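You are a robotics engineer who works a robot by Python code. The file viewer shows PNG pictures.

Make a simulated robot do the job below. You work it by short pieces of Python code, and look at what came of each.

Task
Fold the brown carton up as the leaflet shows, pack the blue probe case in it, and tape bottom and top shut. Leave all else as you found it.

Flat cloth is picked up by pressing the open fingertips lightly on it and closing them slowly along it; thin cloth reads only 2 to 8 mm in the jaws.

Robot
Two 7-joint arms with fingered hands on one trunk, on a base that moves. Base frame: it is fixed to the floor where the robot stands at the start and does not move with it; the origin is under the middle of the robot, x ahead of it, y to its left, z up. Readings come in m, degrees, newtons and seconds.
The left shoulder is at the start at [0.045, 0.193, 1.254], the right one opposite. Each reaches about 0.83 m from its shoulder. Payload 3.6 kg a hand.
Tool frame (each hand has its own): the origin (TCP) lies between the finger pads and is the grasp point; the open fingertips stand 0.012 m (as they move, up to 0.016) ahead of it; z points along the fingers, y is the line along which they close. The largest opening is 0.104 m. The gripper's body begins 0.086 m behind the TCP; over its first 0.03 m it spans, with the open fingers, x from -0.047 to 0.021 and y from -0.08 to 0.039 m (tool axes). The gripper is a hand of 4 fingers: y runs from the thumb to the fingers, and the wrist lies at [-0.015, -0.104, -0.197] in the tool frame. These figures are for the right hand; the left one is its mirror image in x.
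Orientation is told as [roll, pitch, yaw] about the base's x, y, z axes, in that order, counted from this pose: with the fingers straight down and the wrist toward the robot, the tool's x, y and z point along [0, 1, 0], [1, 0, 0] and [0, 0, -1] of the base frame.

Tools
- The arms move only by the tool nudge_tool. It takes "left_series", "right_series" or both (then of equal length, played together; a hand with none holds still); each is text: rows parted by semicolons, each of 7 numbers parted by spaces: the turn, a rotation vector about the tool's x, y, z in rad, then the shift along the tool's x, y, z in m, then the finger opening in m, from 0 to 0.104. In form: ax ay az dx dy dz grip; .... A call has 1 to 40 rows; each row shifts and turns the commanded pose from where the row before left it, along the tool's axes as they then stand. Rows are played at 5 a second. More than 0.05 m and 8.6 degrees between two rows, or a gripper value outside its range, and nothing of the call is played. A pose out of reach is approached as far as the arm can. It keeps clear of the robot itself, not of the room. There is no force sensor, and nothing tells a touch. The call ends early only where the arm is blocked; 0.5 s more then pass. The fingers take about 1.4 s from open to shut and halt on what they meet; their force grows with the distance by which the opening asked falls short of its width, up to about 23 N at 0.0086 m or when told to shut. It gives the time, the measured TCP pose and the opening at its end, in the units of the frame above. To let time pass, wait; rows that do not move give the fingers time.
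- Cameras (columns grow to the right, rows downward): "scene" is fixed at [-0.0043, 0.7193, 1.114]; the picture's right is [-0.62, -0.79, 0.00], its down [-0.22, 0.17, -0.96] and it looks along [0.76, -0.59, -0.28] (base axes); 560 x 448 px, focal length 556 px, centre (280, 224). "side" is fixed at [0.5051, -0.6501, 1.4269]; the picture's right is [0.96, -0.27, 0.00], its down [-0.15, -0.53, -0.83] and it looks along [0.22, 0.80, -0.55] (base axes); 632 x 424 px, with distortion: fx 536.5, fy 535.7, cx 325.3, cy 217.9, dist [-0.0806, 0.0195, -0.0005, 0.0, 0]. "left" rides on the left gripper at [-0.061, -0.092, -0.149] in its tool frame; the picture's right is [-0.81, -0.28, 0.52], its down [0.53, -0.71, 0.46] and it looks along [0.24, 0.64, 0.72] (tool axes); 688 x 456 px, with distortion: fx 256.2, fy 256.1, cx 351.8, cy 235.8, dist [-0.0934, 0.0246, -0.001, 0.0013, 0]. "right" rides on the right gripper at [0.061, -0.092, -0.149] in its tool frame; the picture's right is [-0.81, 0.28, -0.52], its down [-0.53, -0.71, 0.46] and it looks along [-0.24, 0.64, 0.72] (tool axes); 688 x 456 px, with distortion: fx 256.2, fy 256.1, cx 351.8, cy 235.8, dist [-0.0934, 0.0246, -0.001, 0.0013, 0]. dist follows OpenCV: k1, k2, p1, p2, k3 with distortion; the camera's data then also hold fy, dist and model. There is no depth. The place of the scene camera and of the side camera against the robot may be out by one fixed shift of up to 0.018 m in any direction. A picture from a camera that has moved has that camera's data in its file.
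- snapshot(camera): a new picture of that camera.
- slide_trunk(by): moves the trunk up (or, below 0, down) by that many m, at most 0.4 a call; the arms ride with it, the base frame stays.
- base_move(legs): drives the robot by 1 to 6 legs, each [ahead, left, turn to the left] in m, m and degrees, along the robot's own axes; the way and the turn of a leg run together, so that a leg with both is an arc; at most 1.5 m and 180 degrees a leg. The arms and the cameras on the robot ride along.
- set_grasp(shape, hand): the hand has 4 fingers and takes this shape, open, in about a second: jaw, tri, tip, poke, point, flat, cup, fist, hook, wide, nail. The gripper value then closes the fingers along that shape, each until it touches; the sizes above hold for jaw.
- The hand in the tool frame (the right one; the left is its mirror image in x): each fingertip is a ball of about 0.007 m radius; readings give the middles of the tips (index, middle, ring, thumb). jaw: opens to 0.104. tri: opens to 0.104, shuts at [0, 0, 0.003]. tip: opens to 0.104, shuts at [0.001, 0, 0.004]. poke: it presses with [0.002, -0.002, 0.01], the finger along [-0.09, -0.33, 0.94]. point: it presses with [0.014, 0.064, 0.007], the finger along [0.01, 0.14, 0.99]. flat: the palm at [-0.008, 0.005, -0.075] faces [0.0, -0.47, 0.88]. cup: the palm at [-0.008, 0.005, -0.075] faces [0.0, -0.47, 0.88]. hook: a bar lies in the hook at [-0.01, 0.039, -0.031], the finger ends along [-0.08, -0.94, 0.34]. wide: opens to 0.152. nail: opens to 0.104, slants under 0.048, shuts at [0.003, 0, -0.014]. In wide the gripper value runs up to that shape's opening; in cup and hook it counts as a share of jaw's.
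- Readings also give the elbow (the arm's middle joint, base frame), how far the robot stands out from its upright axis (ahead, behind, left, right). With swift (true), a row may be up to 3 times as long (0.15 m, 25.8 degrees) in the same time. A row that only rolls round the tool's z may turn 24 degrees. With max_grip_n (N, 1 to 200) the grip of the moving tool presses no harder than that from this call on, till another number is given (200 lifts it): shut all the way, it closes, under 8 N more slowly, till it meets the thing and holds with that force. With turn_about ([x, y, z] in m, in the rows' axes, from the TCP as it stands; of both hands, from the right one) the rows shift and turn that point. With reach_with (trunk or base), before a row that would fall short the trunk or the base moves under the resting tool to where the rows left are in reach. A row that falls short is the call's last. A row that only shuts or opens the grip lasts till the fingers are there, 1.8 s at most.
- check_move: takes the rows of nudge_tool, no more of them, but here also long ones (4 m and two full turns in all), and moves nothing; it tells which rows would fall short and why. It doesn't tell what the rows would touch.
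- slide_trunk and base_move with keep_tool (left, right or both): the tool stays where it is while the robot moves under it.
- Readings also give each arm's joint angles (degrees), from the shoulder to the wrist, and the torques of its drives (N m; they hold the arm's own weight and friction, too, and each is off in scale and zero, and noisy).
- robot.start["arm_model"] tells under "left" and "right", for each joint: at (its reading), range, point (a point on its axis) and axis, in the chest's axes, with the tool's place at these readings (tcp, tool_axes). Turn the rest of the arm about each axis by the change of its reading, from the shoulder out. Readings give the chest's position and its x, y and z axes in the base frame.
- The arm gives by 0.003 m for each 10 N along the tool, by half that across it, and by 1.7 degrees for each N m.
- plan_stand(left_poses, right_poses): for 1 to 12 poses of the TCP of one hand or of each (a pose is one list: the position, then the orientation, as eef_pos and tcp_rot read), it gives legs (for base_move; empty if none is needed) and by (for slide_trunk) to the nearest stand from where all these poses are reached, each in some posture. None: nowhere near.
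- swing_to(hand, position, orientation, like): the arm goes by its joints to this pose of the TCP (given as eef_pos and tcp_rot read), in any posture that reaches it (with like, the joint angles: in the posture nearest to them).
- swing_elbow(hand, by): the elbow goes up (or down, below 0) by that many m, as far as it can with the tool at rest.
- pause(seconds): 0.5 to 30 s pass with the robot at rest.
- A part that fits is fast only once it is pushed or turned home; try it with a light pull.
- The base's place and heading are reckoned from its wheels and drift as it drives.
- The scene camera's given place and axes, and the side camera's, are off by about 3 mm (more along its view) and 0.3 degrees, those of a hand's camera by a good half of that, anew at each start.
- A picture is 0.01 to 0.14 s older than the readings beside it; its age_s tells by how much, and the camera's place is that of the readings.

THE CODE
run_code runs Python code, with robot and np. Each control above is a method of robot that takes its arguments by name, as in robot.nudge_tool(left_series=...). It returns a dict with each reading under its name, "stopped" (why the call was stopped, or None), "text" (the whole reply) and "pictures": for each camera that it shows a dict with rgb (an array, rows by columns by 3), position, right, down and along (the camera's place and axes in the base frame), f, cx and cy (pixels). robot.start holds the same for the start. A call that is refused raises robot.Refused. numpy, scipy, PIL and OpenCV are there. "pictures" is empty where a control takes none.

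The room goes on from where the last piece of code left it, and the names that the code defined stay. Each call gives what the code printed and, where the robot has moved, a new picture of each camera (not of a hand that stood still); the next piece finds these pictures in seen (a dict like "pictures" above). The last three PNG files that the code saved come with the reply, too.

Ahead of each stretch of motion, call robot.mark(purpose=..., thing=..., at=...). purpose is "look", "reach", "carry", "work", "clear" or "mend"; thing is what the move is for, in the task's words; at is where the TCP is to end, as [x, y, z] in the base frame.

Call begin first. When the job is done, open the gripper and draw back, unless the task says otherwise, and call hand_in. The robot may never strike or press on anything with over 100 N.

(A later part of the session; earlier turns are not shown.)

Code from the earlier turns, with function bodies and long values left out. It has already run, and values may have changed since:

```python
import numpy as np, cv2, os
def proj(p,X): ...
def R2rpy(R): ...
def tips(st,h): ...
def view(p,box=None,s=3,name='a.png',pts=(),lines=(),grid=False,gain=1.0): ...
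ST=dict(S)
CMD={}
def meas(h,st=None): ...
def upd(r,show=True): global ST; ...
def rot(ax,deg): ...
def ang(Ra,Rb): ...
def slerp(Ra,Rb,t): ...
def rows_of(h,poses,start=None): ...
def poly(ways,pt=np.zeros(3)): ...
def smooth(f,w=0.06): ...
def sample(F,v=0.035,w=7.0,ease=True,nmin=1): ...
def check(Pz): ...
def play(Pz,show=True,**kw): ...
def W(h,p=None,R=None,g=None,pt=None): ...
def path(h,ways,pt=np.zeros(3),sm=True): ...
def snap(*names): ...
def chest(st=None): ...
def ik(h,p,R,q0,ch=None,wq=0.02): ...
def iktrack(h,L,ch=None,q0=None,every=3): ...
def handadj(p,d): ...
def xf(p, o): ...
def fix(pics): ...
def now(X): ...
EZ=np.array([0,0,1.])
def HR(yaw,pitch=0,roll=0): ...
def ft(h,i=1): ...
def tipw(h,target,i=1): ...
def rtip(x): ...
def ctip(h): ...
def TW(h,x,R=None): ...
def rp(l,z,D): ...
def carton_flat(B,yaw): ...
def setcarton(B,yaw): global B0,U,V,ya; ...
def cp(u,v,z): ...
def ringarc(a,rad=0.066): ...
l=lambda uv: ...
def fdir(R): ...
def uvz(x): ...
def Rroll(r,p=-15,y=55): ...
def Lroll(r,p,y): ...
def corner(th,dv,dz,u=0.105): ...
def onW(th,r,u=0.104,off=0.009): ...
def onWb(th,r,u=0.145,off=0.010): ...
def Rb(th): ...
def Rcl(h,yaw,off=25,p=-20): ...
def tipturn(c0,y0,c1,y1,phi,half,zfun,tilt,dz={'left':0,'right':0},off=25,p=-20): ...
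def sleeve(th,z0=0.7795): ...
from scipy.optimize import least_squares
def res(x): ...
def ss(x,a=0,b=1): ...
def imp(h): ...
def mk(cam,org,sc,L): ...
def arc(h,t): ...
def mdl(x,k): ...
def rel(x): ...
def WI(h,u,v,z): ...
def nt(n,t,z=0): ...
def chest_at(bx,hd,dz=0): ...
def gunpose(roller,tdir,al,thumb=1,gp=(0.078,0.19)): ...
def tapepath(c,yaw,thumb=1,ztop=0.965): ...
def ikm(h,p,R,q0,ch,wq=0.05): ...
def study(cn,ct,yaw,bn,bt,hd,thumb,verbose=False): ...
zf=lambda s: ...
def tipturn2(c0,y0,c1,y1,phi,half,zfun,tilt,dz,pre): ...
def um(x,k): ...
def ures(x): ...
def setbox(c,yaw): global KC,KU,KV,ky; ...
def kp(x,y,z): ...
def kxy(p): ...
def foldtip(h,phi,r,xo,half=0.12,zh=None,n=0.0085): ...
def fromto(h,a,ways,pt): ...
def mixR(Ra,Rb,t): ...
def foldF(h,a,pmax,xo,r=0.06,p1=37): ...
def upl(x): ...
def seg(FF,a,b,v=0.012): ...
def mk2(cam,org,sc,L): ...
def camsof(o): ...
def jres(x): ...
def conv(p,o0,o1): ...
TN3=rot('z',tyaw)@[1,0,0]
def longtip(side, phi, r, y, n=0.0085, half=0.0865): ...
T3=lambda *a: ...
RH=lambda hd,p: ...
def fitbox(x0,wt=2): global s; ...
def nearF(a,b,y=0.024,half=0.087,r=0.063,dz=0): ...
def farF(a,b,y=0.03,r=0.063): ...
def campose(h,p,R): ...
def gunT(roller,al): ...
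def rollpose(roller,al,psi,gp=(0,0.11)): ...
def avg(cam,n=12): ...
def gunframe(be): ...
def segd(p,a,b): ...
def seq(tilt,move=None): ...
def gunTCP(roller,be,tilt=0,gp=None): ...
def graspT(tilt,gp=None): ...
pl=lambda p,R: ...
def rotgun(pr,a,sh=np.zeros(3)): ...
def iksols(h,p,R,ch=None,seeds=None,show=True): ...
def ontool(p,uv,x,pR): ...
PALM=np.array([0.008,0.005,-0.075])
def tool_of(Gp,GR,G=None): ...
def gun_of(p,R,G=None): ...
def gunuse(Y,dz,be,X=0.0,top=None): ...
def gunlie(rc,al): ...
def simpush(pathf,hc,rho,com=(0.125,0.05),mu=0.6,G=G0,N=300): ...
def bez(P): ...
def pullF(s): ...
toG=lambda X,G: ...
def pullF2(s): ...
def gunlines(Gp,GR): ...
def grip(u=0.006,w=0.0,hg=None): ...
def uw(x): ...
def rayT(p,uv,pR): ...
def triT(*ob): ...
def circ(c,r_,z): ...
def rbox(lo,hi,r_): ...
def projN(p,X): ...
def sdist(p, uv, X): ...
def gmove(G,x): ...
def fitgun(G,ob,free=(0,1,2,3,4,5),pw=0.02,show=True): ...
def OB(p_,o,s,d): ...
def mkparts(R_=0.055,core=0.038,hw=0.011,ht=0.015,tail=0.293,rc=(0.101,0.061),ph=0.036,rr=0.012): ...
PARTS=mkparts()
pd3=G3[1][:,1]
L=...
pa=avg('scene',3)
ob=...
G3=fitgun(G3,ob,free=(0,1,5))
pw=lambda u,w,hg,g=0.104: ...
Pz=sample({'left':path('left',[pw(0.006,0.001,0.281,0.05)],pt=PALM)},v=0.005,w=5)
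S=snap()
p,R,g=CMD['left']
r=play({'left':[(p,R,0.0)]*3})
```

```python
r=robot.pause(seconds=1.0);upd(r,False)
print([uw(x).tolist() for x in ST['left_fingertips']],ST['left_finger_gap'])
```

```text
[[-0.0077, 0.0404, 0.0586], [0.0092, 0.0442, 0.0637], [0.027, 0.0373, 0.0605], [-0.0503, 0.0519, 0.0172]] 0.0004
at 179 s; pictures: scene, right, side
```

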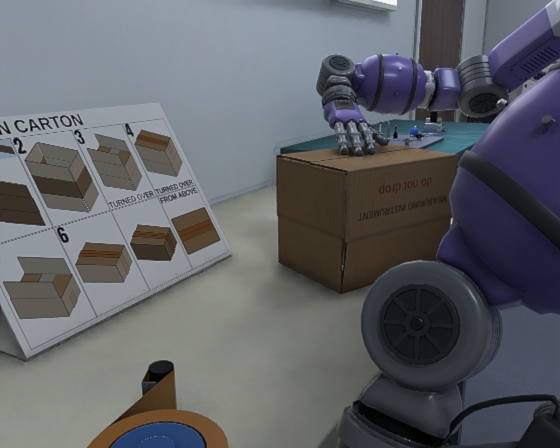

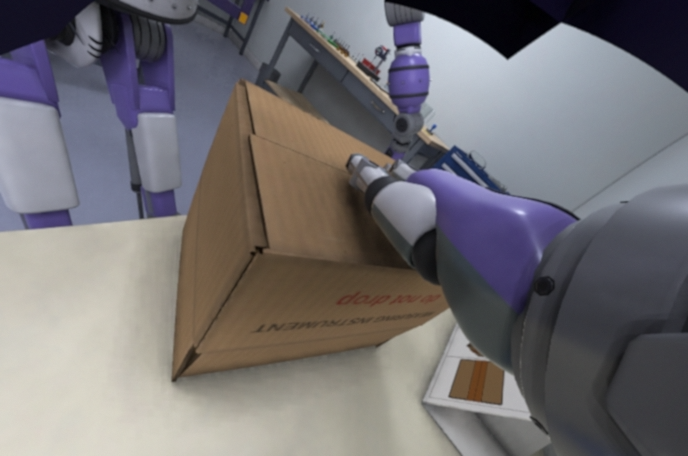

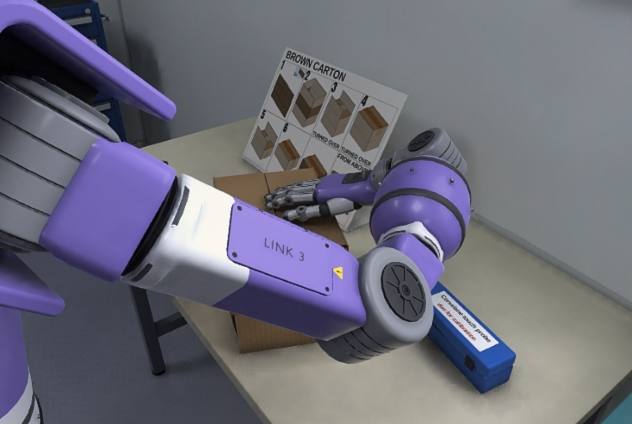

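```python
def pinch(h=0.186,dz=0.004): return (np.array([-h,-0.036,-dz]),np.eye(3))
GinT=pinch()
p_,R_=tool_of(*G3);print(p_,R2rpy(R_));sol=iksols('left',p_,R_)
sol=iksols('left',p_+EZ*0.12,R_)
WP=[(-0.133,-0.045,20),(-0.133,0,25),(-0.115,0.012,45),(-0.06,0.012,58),(0.04,0.012,60),(0.12,0.012,60),(0.133,0,58),(0.133,-0.045,55),(0.14,-0.045,20)]
for Y,dz,be in WP:
    a,b=tool_of(*gunuse(Y,dz,be));print((Y,dz,be),end='');iksols('left',a,b)
```

```text
[0.2343 0.5477 0.805 ] [ 0.      0.     93.7821]
  wrist [0.226 0.443 1.002] | [36, 77, -52, 82, 33, -46, 93] [57, 79, -79, 82, -146, 43, -80]
  wrist [0.226 0.443 1.122] | [58, 93, -66, 97, 46, -54, 87] [53, 93, -61, 97, -134, 53, -92] [-25, 130, -24, 97, 40, -21, 140] [20, 38, 31, 97, 13, -85, 33]
(-0.133, -0.045, 20)  wrist [0.431 0.064 1.089] | [45, 34, -60, 131, 27, -7, -59] [50, 37, -66, 131, 161, 7, 169] [29, 24, -43, 131, 69, -22, -110] [23, 16, -36, 131, -108, 31, 63] [68, 40, -85, 131, -67, -19, 43] [50, 36, -66, 131, -17, -7, -13]
(-0.133, 0, 25)  wrist [0.432 0.078 1.121] | [46, 34, -55, 134, 30, -9, -54] [31, 21, -37, 134, 67, -26, -100] [25, 13, -31, 134, -110, 36, 73] [73, 43, -84, 134, -63, -20, 49] [53, 38, -62, 134, -13, -8, -8]
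(-0.115, 0.012, 45)  wrist [0.434 0.139 1.074] | [46, 44, -55, 124, 42, 16, -46] [23, 20, -24, 124, 114, -26, -129] [28, 29, -32, 124, -47, 17, 36]
(-0.06, 0.012, 58)  wrist [0.436 0.21  1.029] | [49, 50, -59, 111, 42, 36, -28] [22, 14, -10, 111, 130, -40, -132] [24, 25, -19, 111, -32, 33, 34]
(0.04, 0.012, 60)  wrist [0.439 0.312 1.022] | [58, 54, -63, 94, 38, 49, -10] [31, 19, -3, 94, 139, -51, -132] [33, 29, -14, 94, -23, 45, 35]
(0.12, 0.012, 60)  wrist [0.442 0.392 1.022] | [42, 13, 12, 76, 126, -69, -124] [43, 32, -15, 76, -19, 56, 37] [59, 50, -56, 76, -155, -57, -171]
(0.133, 0, 58)  wrist [0.442 0.403 1.017] | [44, 14, 12, 72, 127, -71, -128] [45, 33, -15, 72, -20, 59, 35] [62, 50, -59, 72, -155, -60, -172]
(0.133, -0.045, 55)  wrist [0.442 0.4   0.983] | [67, 49, -73, 67, 31, 67, 0] [43, 23, -4, 67, 144, -69, -143] [44, 31, -17, 67, -21, 65, 29] [57, 45, -54, 67, -163, -64, -172]
(0.14, -0.045, 20)  wrist [0.44  0.336 1.089] | [76, 61, -78, 98, 17, 43, -20] [39, 33, -12, 98, 129, -55, -149] [42, 42, -23, 98, -37, 48, 22]
at 179 s; pictures: none, as the robot has not moved
```

```python
p,R,g=CMD['left'];pd3=G3[1][:,1]
pg,Rg=tool_of(*G3)
ways=[(p-0.045*pd3+EZ*0.003,R,0.104),(p-0.07*pd3+EZ*0.04,HR(-80,55),0.104),(pg+np.array([-0.05,0.0,0.12]),HR(-40,25),0.104)]
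Pz=sample({'left':path('left',ways,pt=PALM)},v=0.03,w=8)
Pz['left']=[(a,b,0.104) for a,b,c in Pz['left']]
robot.mark(purpose='mend',thing='tape gun handle (change to a pinch grip)',at=pg.round(3).tolist())
check(Pz);r=play(Pz)
r=robot.set_grasp(shape='jaw',hand='left');upd(r)
ways=[(pg+np.array([-0.02,0.0,0.115]),HR(20,8),0.08),(pg+EZ*0.08,HR(80,0),0.06),(pg+EZ*0.04,Rg,0.055)]
Pz=sample({'left':path('left',ways)},v=0.03,w=8.3)
check(Pz);q=iktrack('left',Pz['left'],every=6)
```

```text
14 rows; check: every row is in reach
left fingertips at the last pose, as now bent (base frame): [[0.189, 0.533, 0.924], [0.199, 0.547, 0.918], [0.209, 0.561, 0.925], [0.192, 0.474, 0.941]]
t 182.5
left [0.1847 0.5478 0.9267] [  0.3  25.1 -40.1] err mm [0.4 0.1 1.7] deg [ 0.3 -0.1 -0.2] gap 0.0591 q [67.9, 80.7, -61.2, 58.5, 103.0, -78.7, -101.4]
right [0.6848 0.0227 0.9231] [ -1.  -16.4 146.1] err mm [-3.2  4.3  8.8] deg [ 2.1  1.5 -0.3] gap 0.096 q [61.9, 29.5, -38.3, 74.7, -81.3, 92.5, 96.6]
t 183.4
left [0.1843 0.5479 0.9265] [  0.2  25.2 -40.1] err mm [0.  0.2 1.5] deg [ 0.3  0.  -0.2] gap 0.0974 q [67.9, 80.7, -61.3, 58.6, 103.0, -78.6, -101.3]
right [0.6846 0.0228 0.9232] [ -1.  -16.4 146.1] err mm [-3.4  4.4  8.9] deg [ 2.1  1.5 -0.3] gap 0.0 q [61.9, 29.5, -38.3, 74.7, -81.2, 92.5, 96.6]
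18 rows; check: every row is in reach
left fingertips at the last pose, as now bent (base frame): [[0.236, 0.607, 0.843], [0.219, 0.607, 0.842], [0.202, 0.606, 0.846], [0.241, 0.49, 0.844]]
left 0 [ 67.  80. -61.  58. 105. -77. -99.] err 0.0 elbow [0.06 0.31 1.22] wrist [0.18 0.57 1.15]
left 6 [ 59.  88. -64.  66. 123. -52. -62.] err 0.0 elbow [0.03 0.3  1.24] wrist [0.14 0.54 1.13]
left 12 [ 52.  94. -68.  87.  75. -24.  32.] err 0.0 elbow [0.01 0.29 1.26] wrist [0.17 0.47 1.1 ]
left 17 [ 52.  84. -69.  88.  38. -47.  95.] err 0.0 elbow [0.04 0.3  1.21] wrist [0.23 0.44 1.04]
at 184 s; pictures: scene, right, left, side
```

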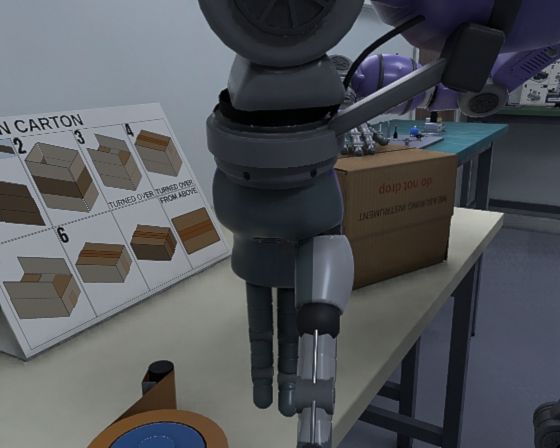

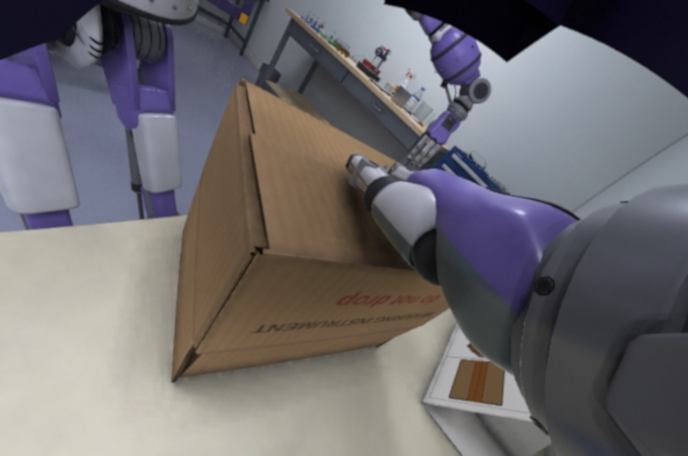

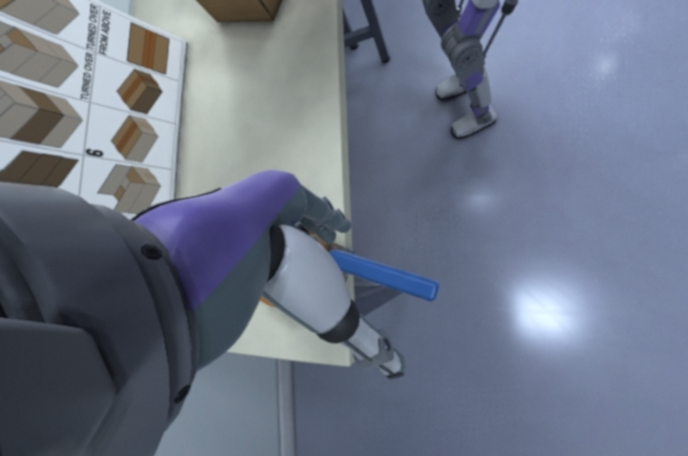

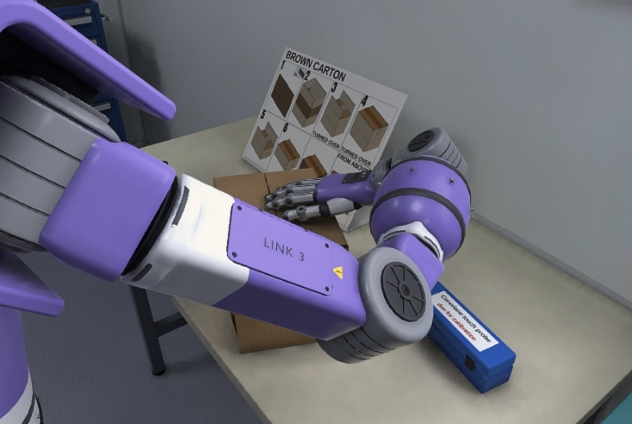

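```python
ways=[(pg+np.array([-0.02,0.0,0.115]),HR(20,8),0.08),(pg+EZ*0.085,HR(80,0),0.06),(pg+EZ*0.05,Rg,0.052),(pg,Rg,0.05)]
Pz=sample({'left':path('left',ways)},v=0.025,w=8.3)
robot.mark(purpose='reach',thing='tape gun handle',at=pg.round(3).tolist())
r=play(Pz)
S=snap()
print(np.round([toG(x,G3) for x in tips(ST,'left')],4),ST['left_joint torques'])
view(S['left'],(100,130,520,456),3,'c.png',lines=gunlines(*G3),gain=1.3)
view(S['scene'],(40,240,440,448),3,'a.png',lines=gunlines(*G3),gain=1.4)
```

```text
t 188.0
left [0.2336 0.5475 0.8062] [ 0.  -0.1 93.8] err mm [-0.7 -0.2  1.2] deg [0.1 0.  0. ] gap 0.0502 q [49.7, 79.1, -69.9, 81.8, 34.1, -43.6, 97.3]
right [0.6851 0.0226 0.923 ] [ -1.  -16.4 146. ] err mm [-2.9  4.2  8.7] deg [ 2.1  1.5 -0.4] gap 0.0 q [61.8, 29.4, -38.4, 74.4, -81.3, 92.4, 96.4]
[[0.181  0.0676 0.007 ]
 [0.1979 0.0681 0.0068]
 [0.2143 0.0687 0.0028]
 [0.1872 0.0026 0.0062]] [6.34, 12.93, 6.38, -0.2, -0.51, 0.1, 0.09]
at 188 s; pictures: scene, left, side, c.png, a.png
```

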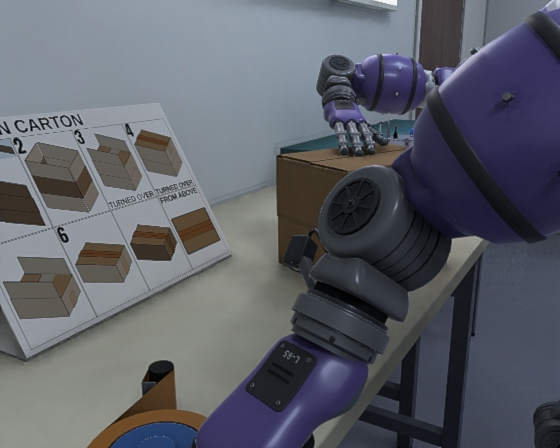

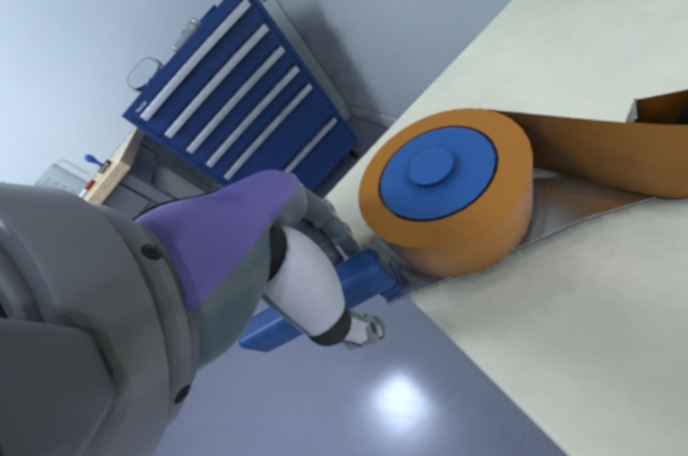

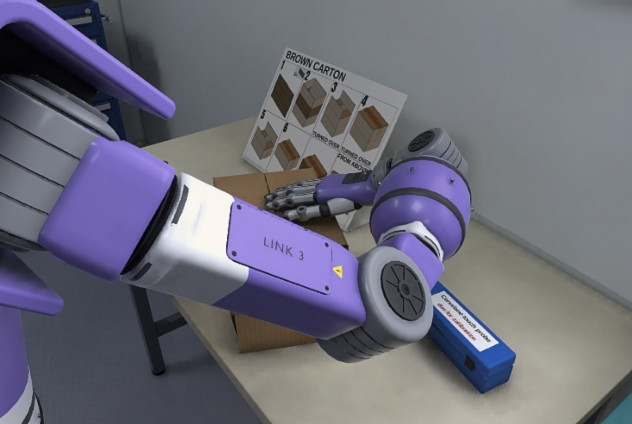

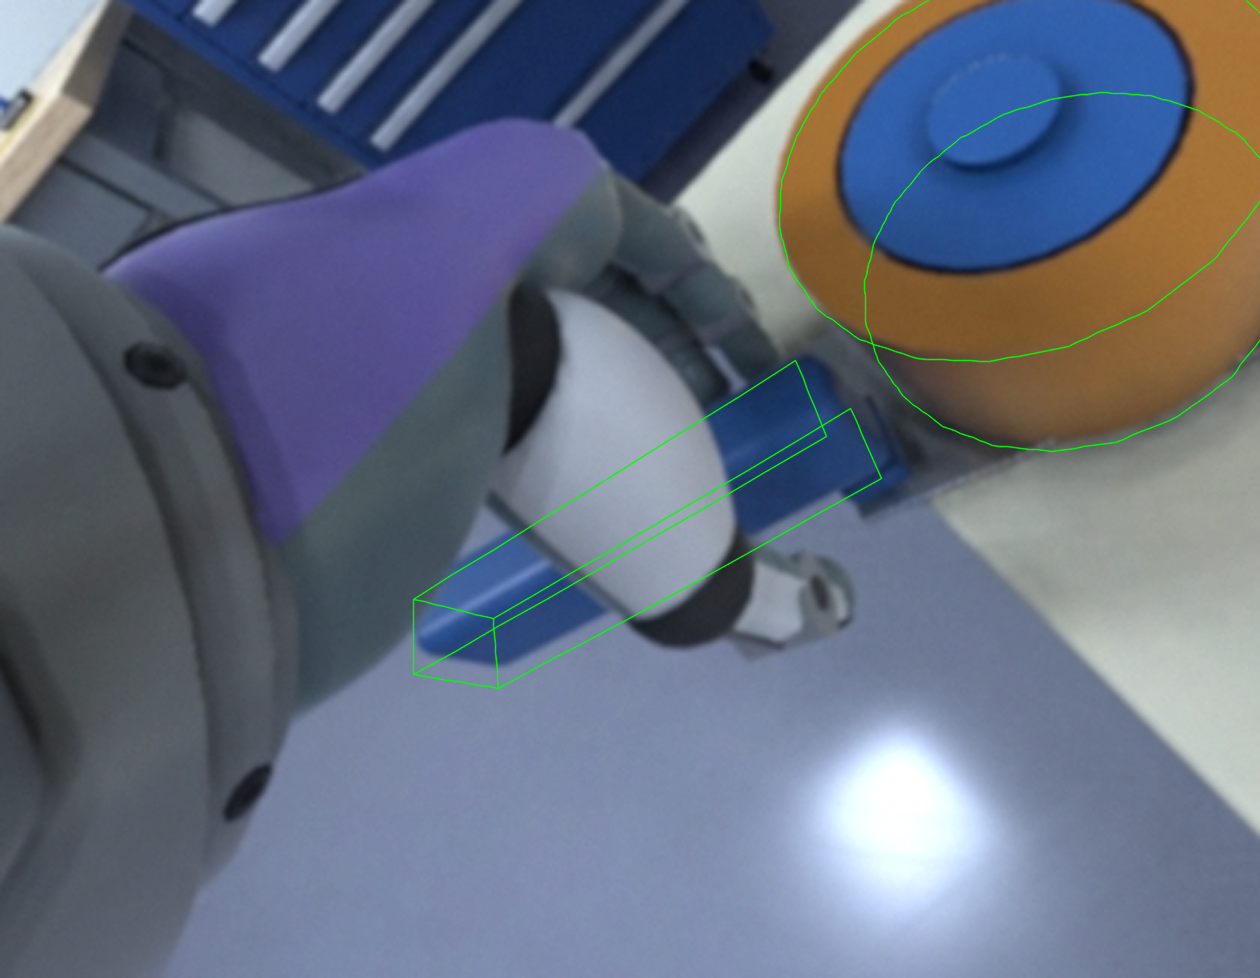

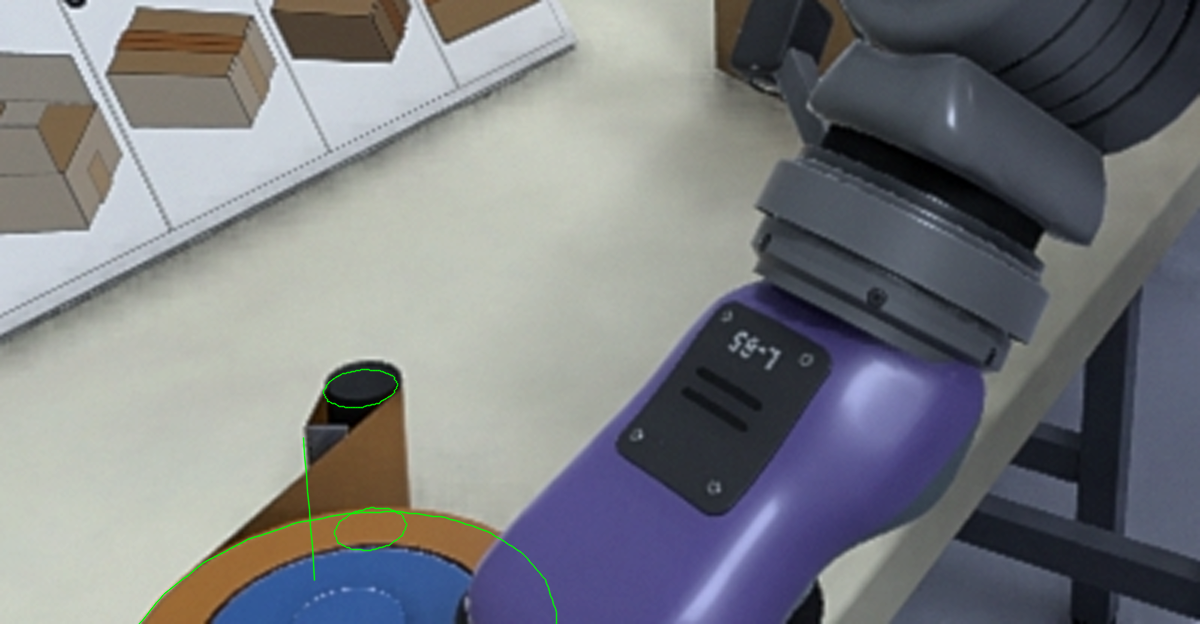

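```python
p,R,g=CMD['left']
robot.mark(purpose='reach',thing='tape gun handle (grip)',at=p.round(3).tolist())
r=play({'left':[(p,R,0.0)]*3},show=False)
S0=snap('left','scene');pG=meas('left')
print(ST['left_fingertips'],ST['left_finger_gap'],ST['left_joint torques'])
robot.mark(purpose='carry',thing='tape gun',at=(p+EZ*0.03).round(3).tolist())
r=play({'left':[(p+EZ*z,R,0.0) for z in(0.003,0.009,0.017,0.025,0.03)]})
S=snap()
print(ST['left_fingertips'],ST['left_finger_gap'],ST['left_joint torques'])
GinT=(pG[1].T@(G3[0]-pG[0]),pG[1].T@G3[1]);Gn=gun_of(*meas('left'))
view(S0['left'],(220,60,688,380),2,'b.png',lines=gunlines(*G3),gain=1.3)
view(S['left'],(220,60,688,380),2,'c.png',lines=gunlines(*Gn),gain=1.3)
view(S['scene'],(40,240,440,448),3,'a.png',lines=gunlines(*Gn),gain=1.4)
```

```text
[[-0.0066, 0.0133, 0.0042], [0.0102, 0.0145, 0.0035], [0.0258, 0.0142, 0.0002], [-0.0008, -0.0171, 0.0023]] 0.0145 [6.87, 13.49, 6.88, -0.3, -0.53, 0.22, 0.19]
t 191.9
left [0.2342 0.5473 0.8374] [ 0.1 -0.1 93.7] err mm [-0.1 -0.4  2.4] deg [ 0.1  0.1 -0.1] gap 0.0144 q [50.7, 83.1, -68.5, 86.9, 36.8, -46.3, 95.3]
right [0.685  0.0227 0.923 ] [ -1.  -16.4 146.1] err mm [-3.   4.3  8.7] deg [ 2.1  1.5 -0.3] gap 0.0 q [61.8, 29.4, -38.4, 74.4, -81.3, 92.5, 96.4]
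[[-0.0049, 0.0151, 0.0038], [0.0111, 0.0145, 0.0041], [0.0283, 0.0137, -0.0003], [-0.001, -0.0169, 0.0028]] 0.0144 [7.52, 14.39, 7.45, -0.58, -0.77, 0.13, 0.24]
at 192 s; pictures: scene, left, side, b.png, c.png, a.png
```

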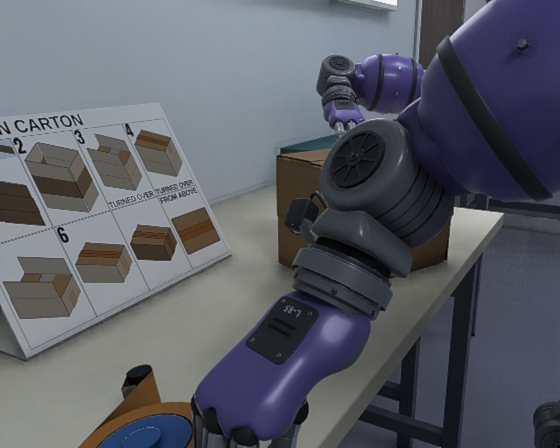

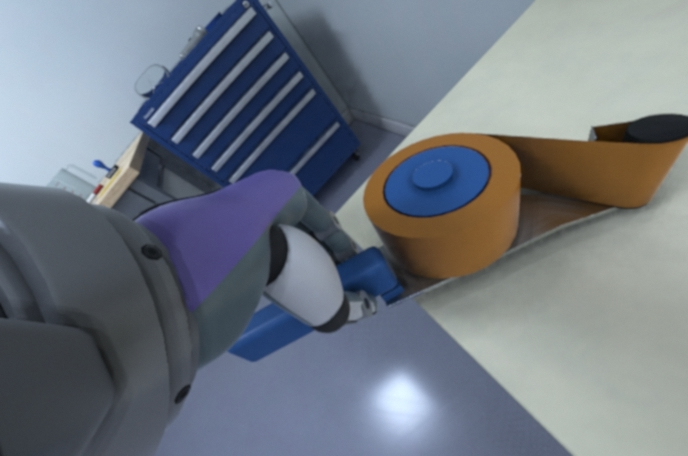

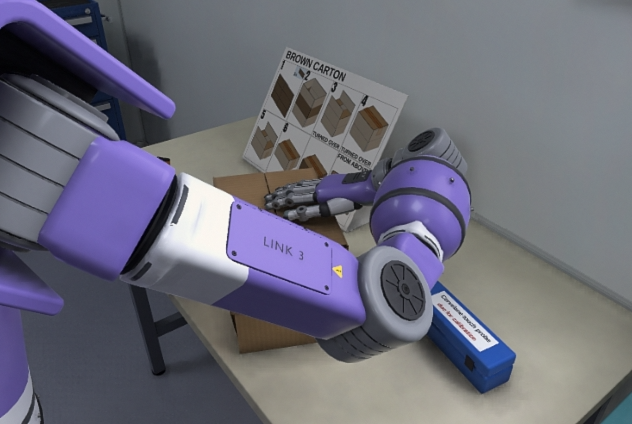

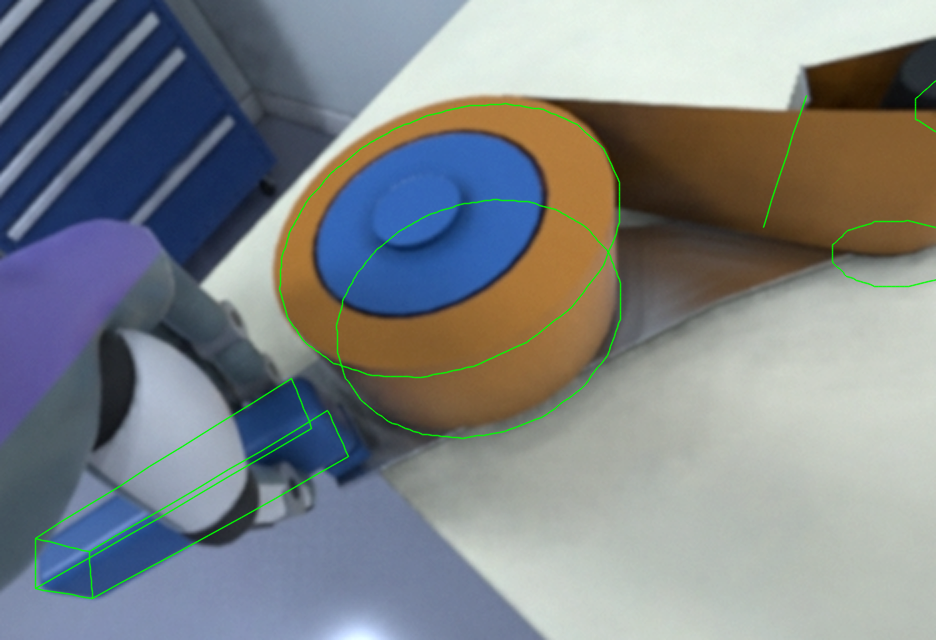

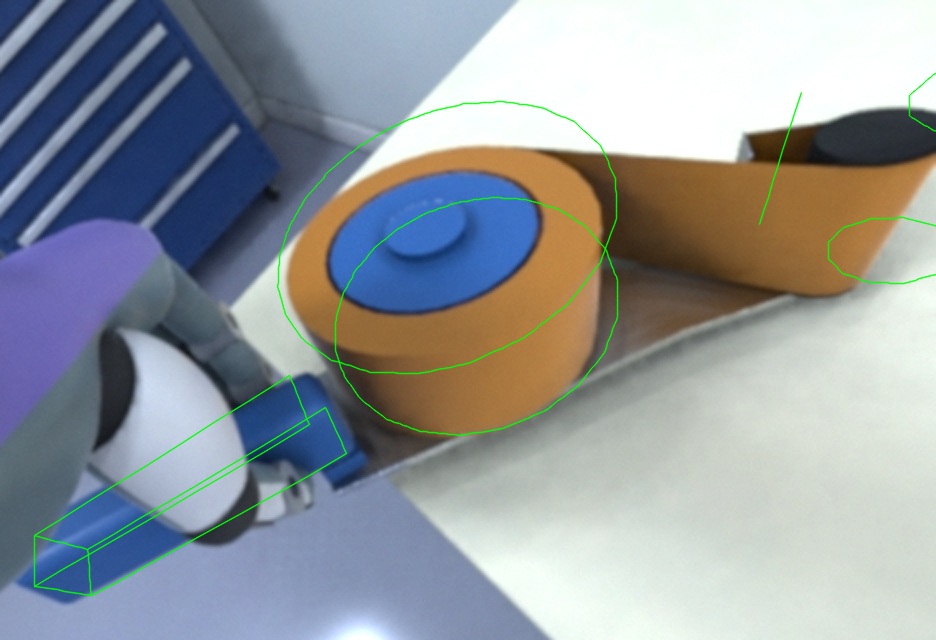

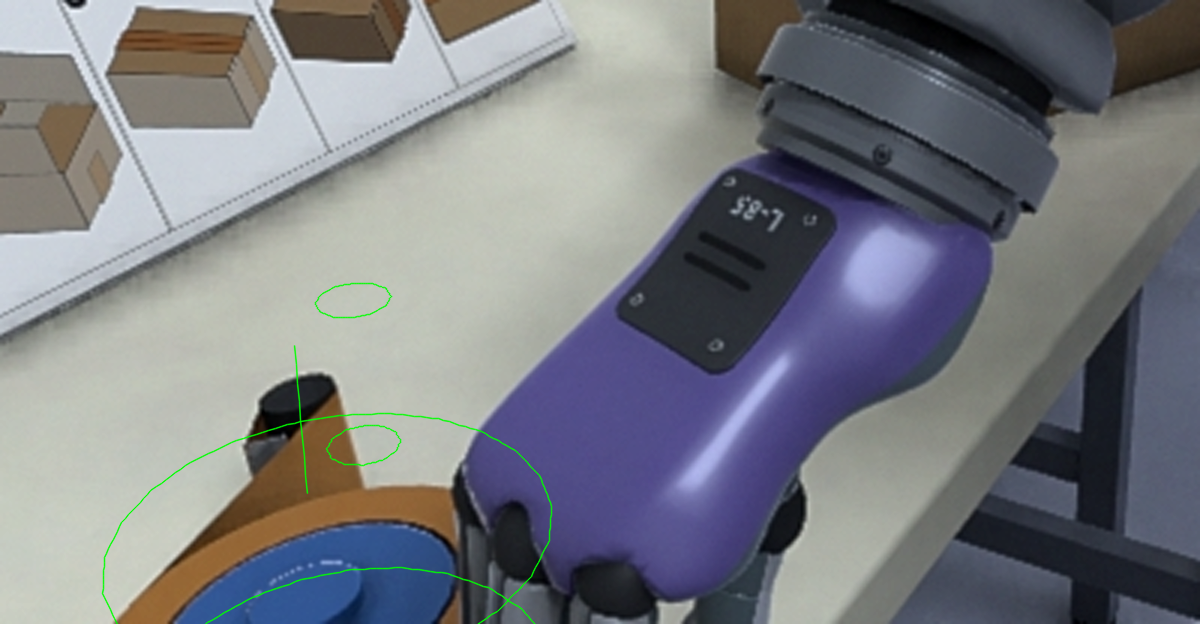

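```python
robot.mark(purpose='mend',thing='tape gun (lay it down, grip it at the roll)',at=(p+EZ*0.065).round(3).tolist())
L=[(p+EZ*z,R,0.0) for z in(0.024,0.014,0.005,0.0)]+[(p,R,0.05)]
hd3,pd3=G3[1][:,0],G3[1][:,1]
L+=[(p+EZ*0.012,R,0.06),(p+EZ*0.035,R,0.075),(p+EZ*0.056-0.015*hd3+0.004*pd3,R,0.09),(p+EZ*0.066-0.042*hd3+0.012*pd3,R,0.104),(p+EZ*0.066-0.072*hd3+0.02*pd3,R,0.104),(p+EZ*0.06-0.09*hd3+0.025*pd3,R,0.104)]
r=play({'left':L},show=False)
r=robot.set_grasp(shape='wide',hand='left');upd(r);CMD['left']=(CMD['left'][0],CMD['left'][1],0.152)
S=snap()
print(ST['left_fingertips'],ST['left_finger_gap'],ST['left_joint torques'])
view(S['left'],(220,100,688,456),2.5 if False else 2,'c.png',lines=gunlines(*G3),gain=1.3)
pa=avg('scene',3);view(pa,(40,240,440,448),3,'a.png',lines=gunlines(*G3),gain=1.4)
```

```text
t 197.3
left [0.3207 0.5776 0.8662] [-0.1 -0.4 93.8] err mm [-1.7 -1.   1.2] deg [ 0.4 -0.1  0. ] gap 0.1482 q [62.5, 71.2, -64.7, 76.9, 40.2, -56.9, 82.6]
right [0.6848 0.0227 0.9232] [ -1.  -16.4 146.1] err mm [-3.2  4.3  8.9] deg [ 2.1  1.5 -0.3] gap 0.0001 q [61.8, 29.4, -38.3, 74.5, -81.3, 92.5, 96.4]
[[-0.0058, 0.0817, -0.0119], [0.0117, 0.0825, -0.0124], [0.0269, 0.0821, -0.0152], [0.0002, -0.0827, -0.0148]] 0.1482 [9.63, 10.44, 7.06, 0.42, -0.55, 0.2, 0.1]
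0.5389140744173936
at 197 s; pictures: scene, left, side, c.png, a.png
```

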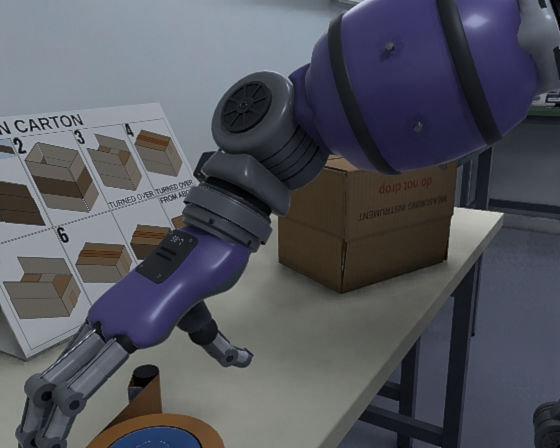

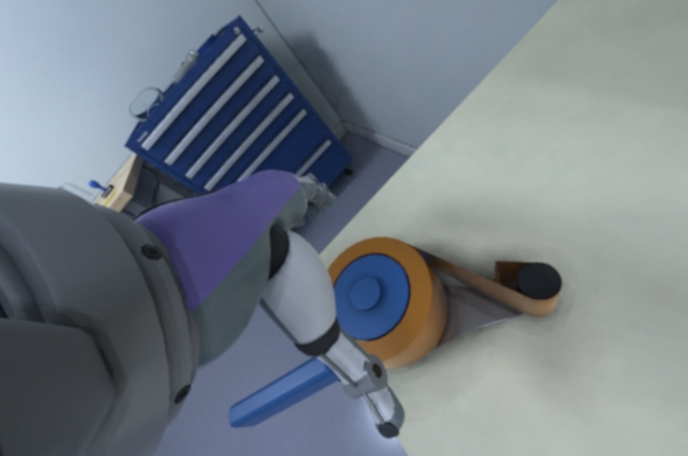

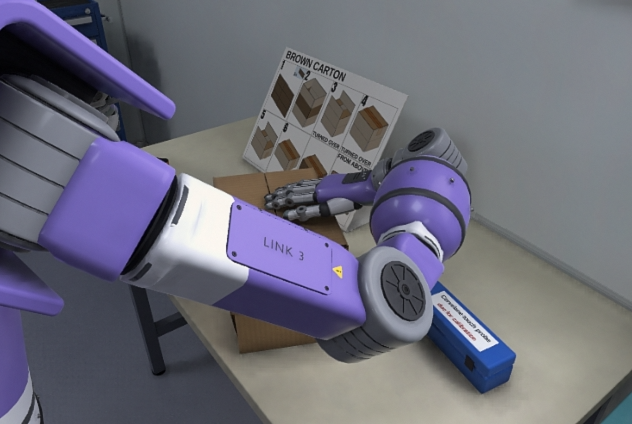

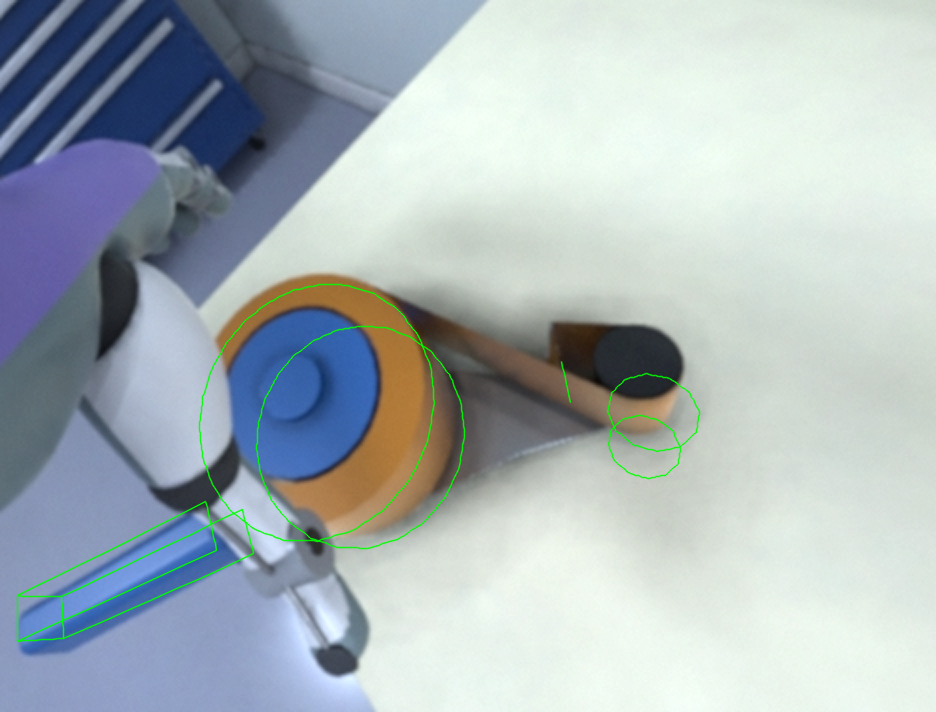

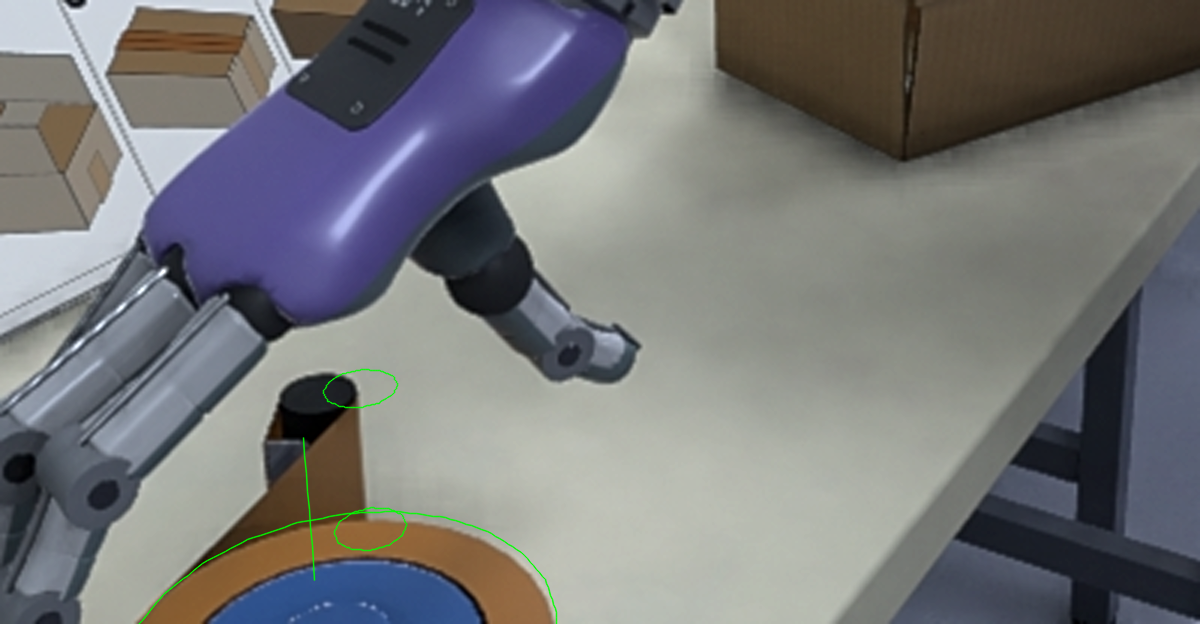

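```python
pl_=avg('left',3)
view(pl_,(220,220,580,440),4,'c.png',gain=1.2)
ob=OB(pa,(40,240),3,{'rollertop':[(279,400),(325,373),(357,388),(312,413)],'rolltop':[(365,519),(480,545),(545,605),(240,540)],'core':[(350,558),(470,605),(250,585)],(0.012,0.026,-0.026):(265,441)})
```

```text
2.880896705114414
at 197 s; pictures: c.png
```

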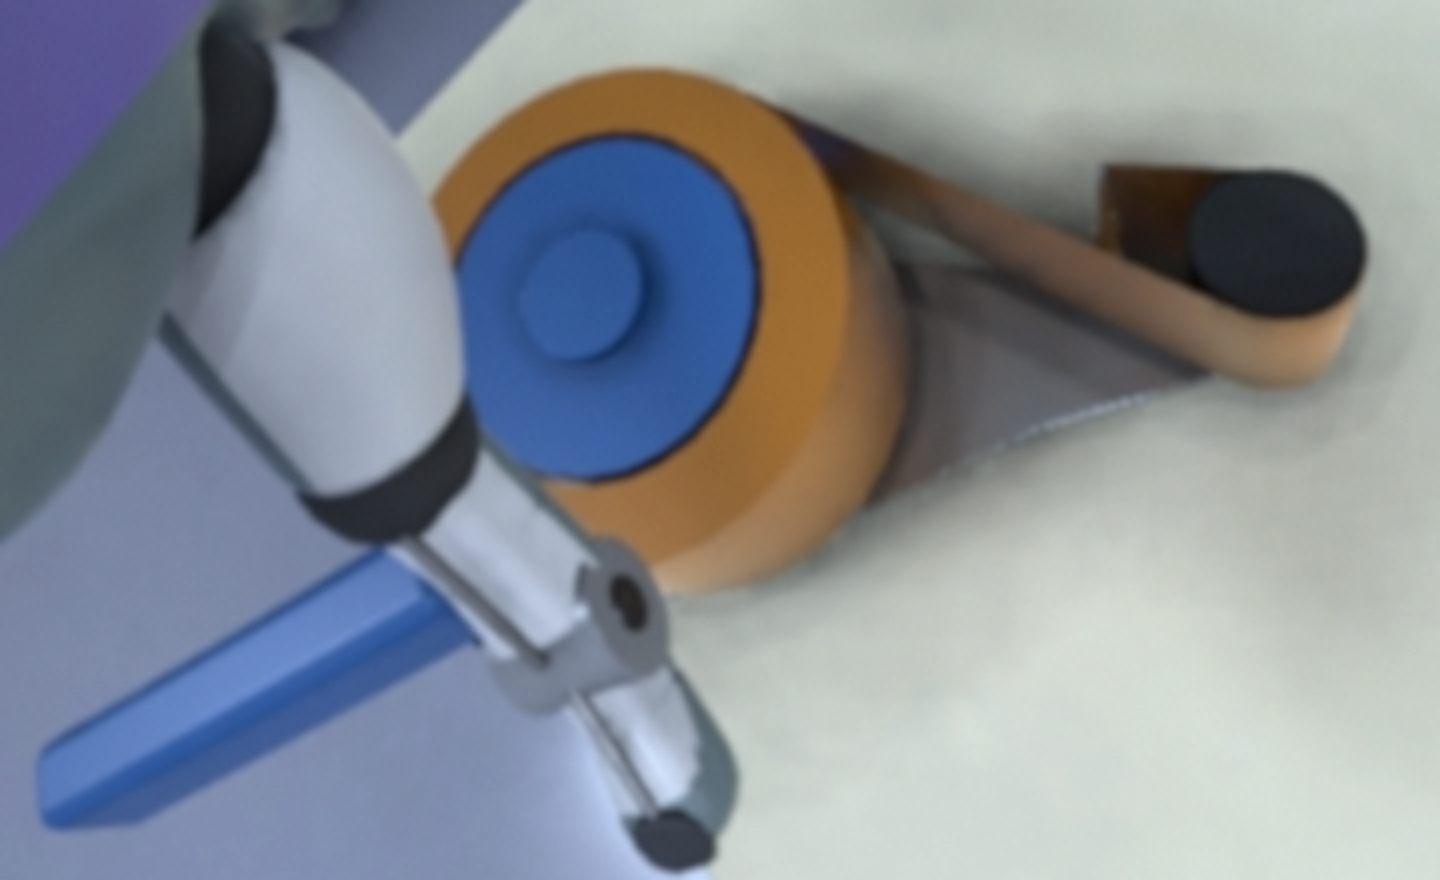

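```python
ob+=OB(pl_,(220,220),4,{'handle':[(380,550),(200,655),(60,738),(38,790),(95,826),(300,734),(470,641)],'rolltop':[(440,193),(540,100),(645,68),(760,103),(848,260),(800,440),(700,548)],'rollbot':[(912,345),(860,510),(720,591)],'core':[(620,133),(760,285),(590,483),(465,255)],'rollertop':[(1275,170),(1366,248),(1285,319),(1190,240)],'rollerbot':[(1285,388)],(0.012,0.026,-0.026):(1104,166)})
def fshape(y):
    global PARTS
    PARTS=mkparts(R_=y[3]/1000,core=y[4]/1000,rc=(y[5]/1000,y[6]/1000),rr=y[7]/1000,tail=y[8]/1000,hw=y[9]/1000)
    Gp,GR=gmove(G3,np.array([y[0],y[1],y[12],0,0,y[2]]));out=[]
    for p_,uv,k in ob:
        if isinstance(k,str): out.append(sdist(p_,uv,Gp+PARTS[k]@GR.T))
        else: out+=list(proj(p_,Gp+GR@np.array([y[10]/1000,y[11]/1000,-0.026]))-uv)
    return np.array(out+[(y[12])*0.5])
s_=least_squares(fshape,[2,3,-4,55,38,101,61,12,293,11,12,26,0],loss='soft_l1');print(np.round(s_.x,1),np.round(s_.fun,1))
y=s_.x;fshape(y);G3=gmove(G3,np.array([y[0],y[1],y[12],0,0,y[2]]));print(G3[0],np.degrees(np.arctan2(G3[1][1,0],G3[1][0,0])))
```

```text
[ -3.6   1.9  -4.4  53.5  36.6 103.8  61.1  11.6 294.1  10.   11.4  25.   -0.4] [-1.7  0.5  2.2 -0.2 -0.2 -0.8  1.8  0.9 -0.8  0.5 -1.4 -1.9 -0.3 -0.9  0.1  0.4  0.3 -0.7  0.1  0.8 -0.6 -0.4  0.4  0.3  0.2 -1.3  0.2  0.1 -0.  -0.5  0.9
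  0.   0.2 -0.7  1.2 -0.3 -0.3  0.3 -1.1 -0.   1.1 -0.2]
[0.4273 0.538  0.8094] -171.79305887566727
at 197 s; pictures: none, as the robot has not moved
```

```python
RCG=np.array([0.1038,0.0611,0])
def gunlines(Gp,GR):
    f=lambda h,p,z: Gp+GR@np.array([h,p,z])
    an=np.linspace(0,2*np.pi,25)
    L=[[f(RCG[0]+0.0535*np.cos(a),RCG[1]+0.0535*np.sin(a),z) for a in an] for z in(-0.025,0.024)]
    L+=[[f(0.0116*np.cos(a),0.0116*np.sin(a),z) for a in an[::2]] for z in(-0.026,0.026)]
    for z in(-0.015,0.015): L.append([f(0.164,0.026,z),f(0.293,0.026,z),f(0.293,0.046,z),f(0.164,0.046,z),f(0.164,0.026,z)])
    L+=[[f(0.293,p,-0.015),f(0.293,p,0.015)] for p in(0.026,0.046)]
    L.append([f(0.0114,0.025,-0.026),f(0.0114,0.025,0.026)])
    return L
GROLL=(np.array([0.007-RCG[0],-RCG[1],-0.002]),np.eye(3))
pg,Rg=tool_of(*G3,G=GROLL);print(pg,R2rpy(Rg),(G3[0]+G3[1]@RCG)@TN3)
Pz=sample({'left':path('left',[(pg+EZ*0.035,Rg,0.14),(pg,Rg,0.13)])},v=0.015)
robot.mark(purpose='reach',thing='tape gun (at its roll)',at=pg.round(3).tolist())
r=play({'left':Pz['left']+[(pg,Rg,0.0)]*3},show=False)
S0=snap('left','scene');pG=meas('left')
print(ST['left_fingertips'],ST['left_finger_gap'],ST['left_joint torques'])
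GinT=(pG[1].T@(G3[0]-pG[0]),pG[1].T@G3[1])
view(S0['left'],(220,100,688,456),2,'b.png',lines=gunlines(*G3),gain=1.3)
robot.mark(purpose='carry',thing='tape gun',at=(pg+EZ*0.03).round(3).tolist())
r=play({'left':[(pg+EZ*z,Rg,0.0) for z in(0.003,0.009,0.017,0.025,0.03)]})
S=snap()
print(ST['left_fingertips'],ST['left_finger_gap'],ST['left_joint torques'])
Gn=gun_of(*meas('left'))
view(S['left'],(220,100,688,456),2,'c.png',lines=gunlines(*Gn),gain=1.3)
view(S['scene'],(40,240,440,448),3,'a.png',lines=gunlines(*Gn),gain=1.4)
```

```text
[0.3228 0.5847 0.8074] [ 0.      0.     98.2069] 0.5238362871463338
[[-0.0074, 0.0608, -0.0001], [0.0114, 0.058, 0.0041], [0.0266, 0.0572, 0.0001], [-0.0011, -0.059, -0.0001]] 0.1129 [9.88, 10.27, 5.94, 0.4, -0.44, 0.28, 0.17]
t 201.7
left [0.3219 0.5853 0.8378] [-0.1  0.  98.1] err mm [-0.9  0.6  0.4] deg [ 0.  -0.1 -0.1] gap 0.1129 q [61.0, 66.1, -63.3, 70.0, 38.3, -57.1, 84.8]
right [0.6851 0.0226 0.9229] [ -1.  -16.4 146.1] err mm [-2.9  4.2  8.6] deg [ 2.1  1.5 -0.3] gap 0.0 q [61.8, 29.5, -38.3, 74.5, -81.3, 92.5, 96.4]
[[-0.006, 0.0606, 0.0002], [0.011, 0.0572, 0.0036], [0.0266, 0.0572, 0.0001], [-0.0013, -0.0585, 0.0007]] 0.1129 [11.81, 11.95, 7.71, 1.01, -0.78, 0.14, 0.07]
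at 202 s; pictures: scene, left, side, b.png, c.png, a.png
```

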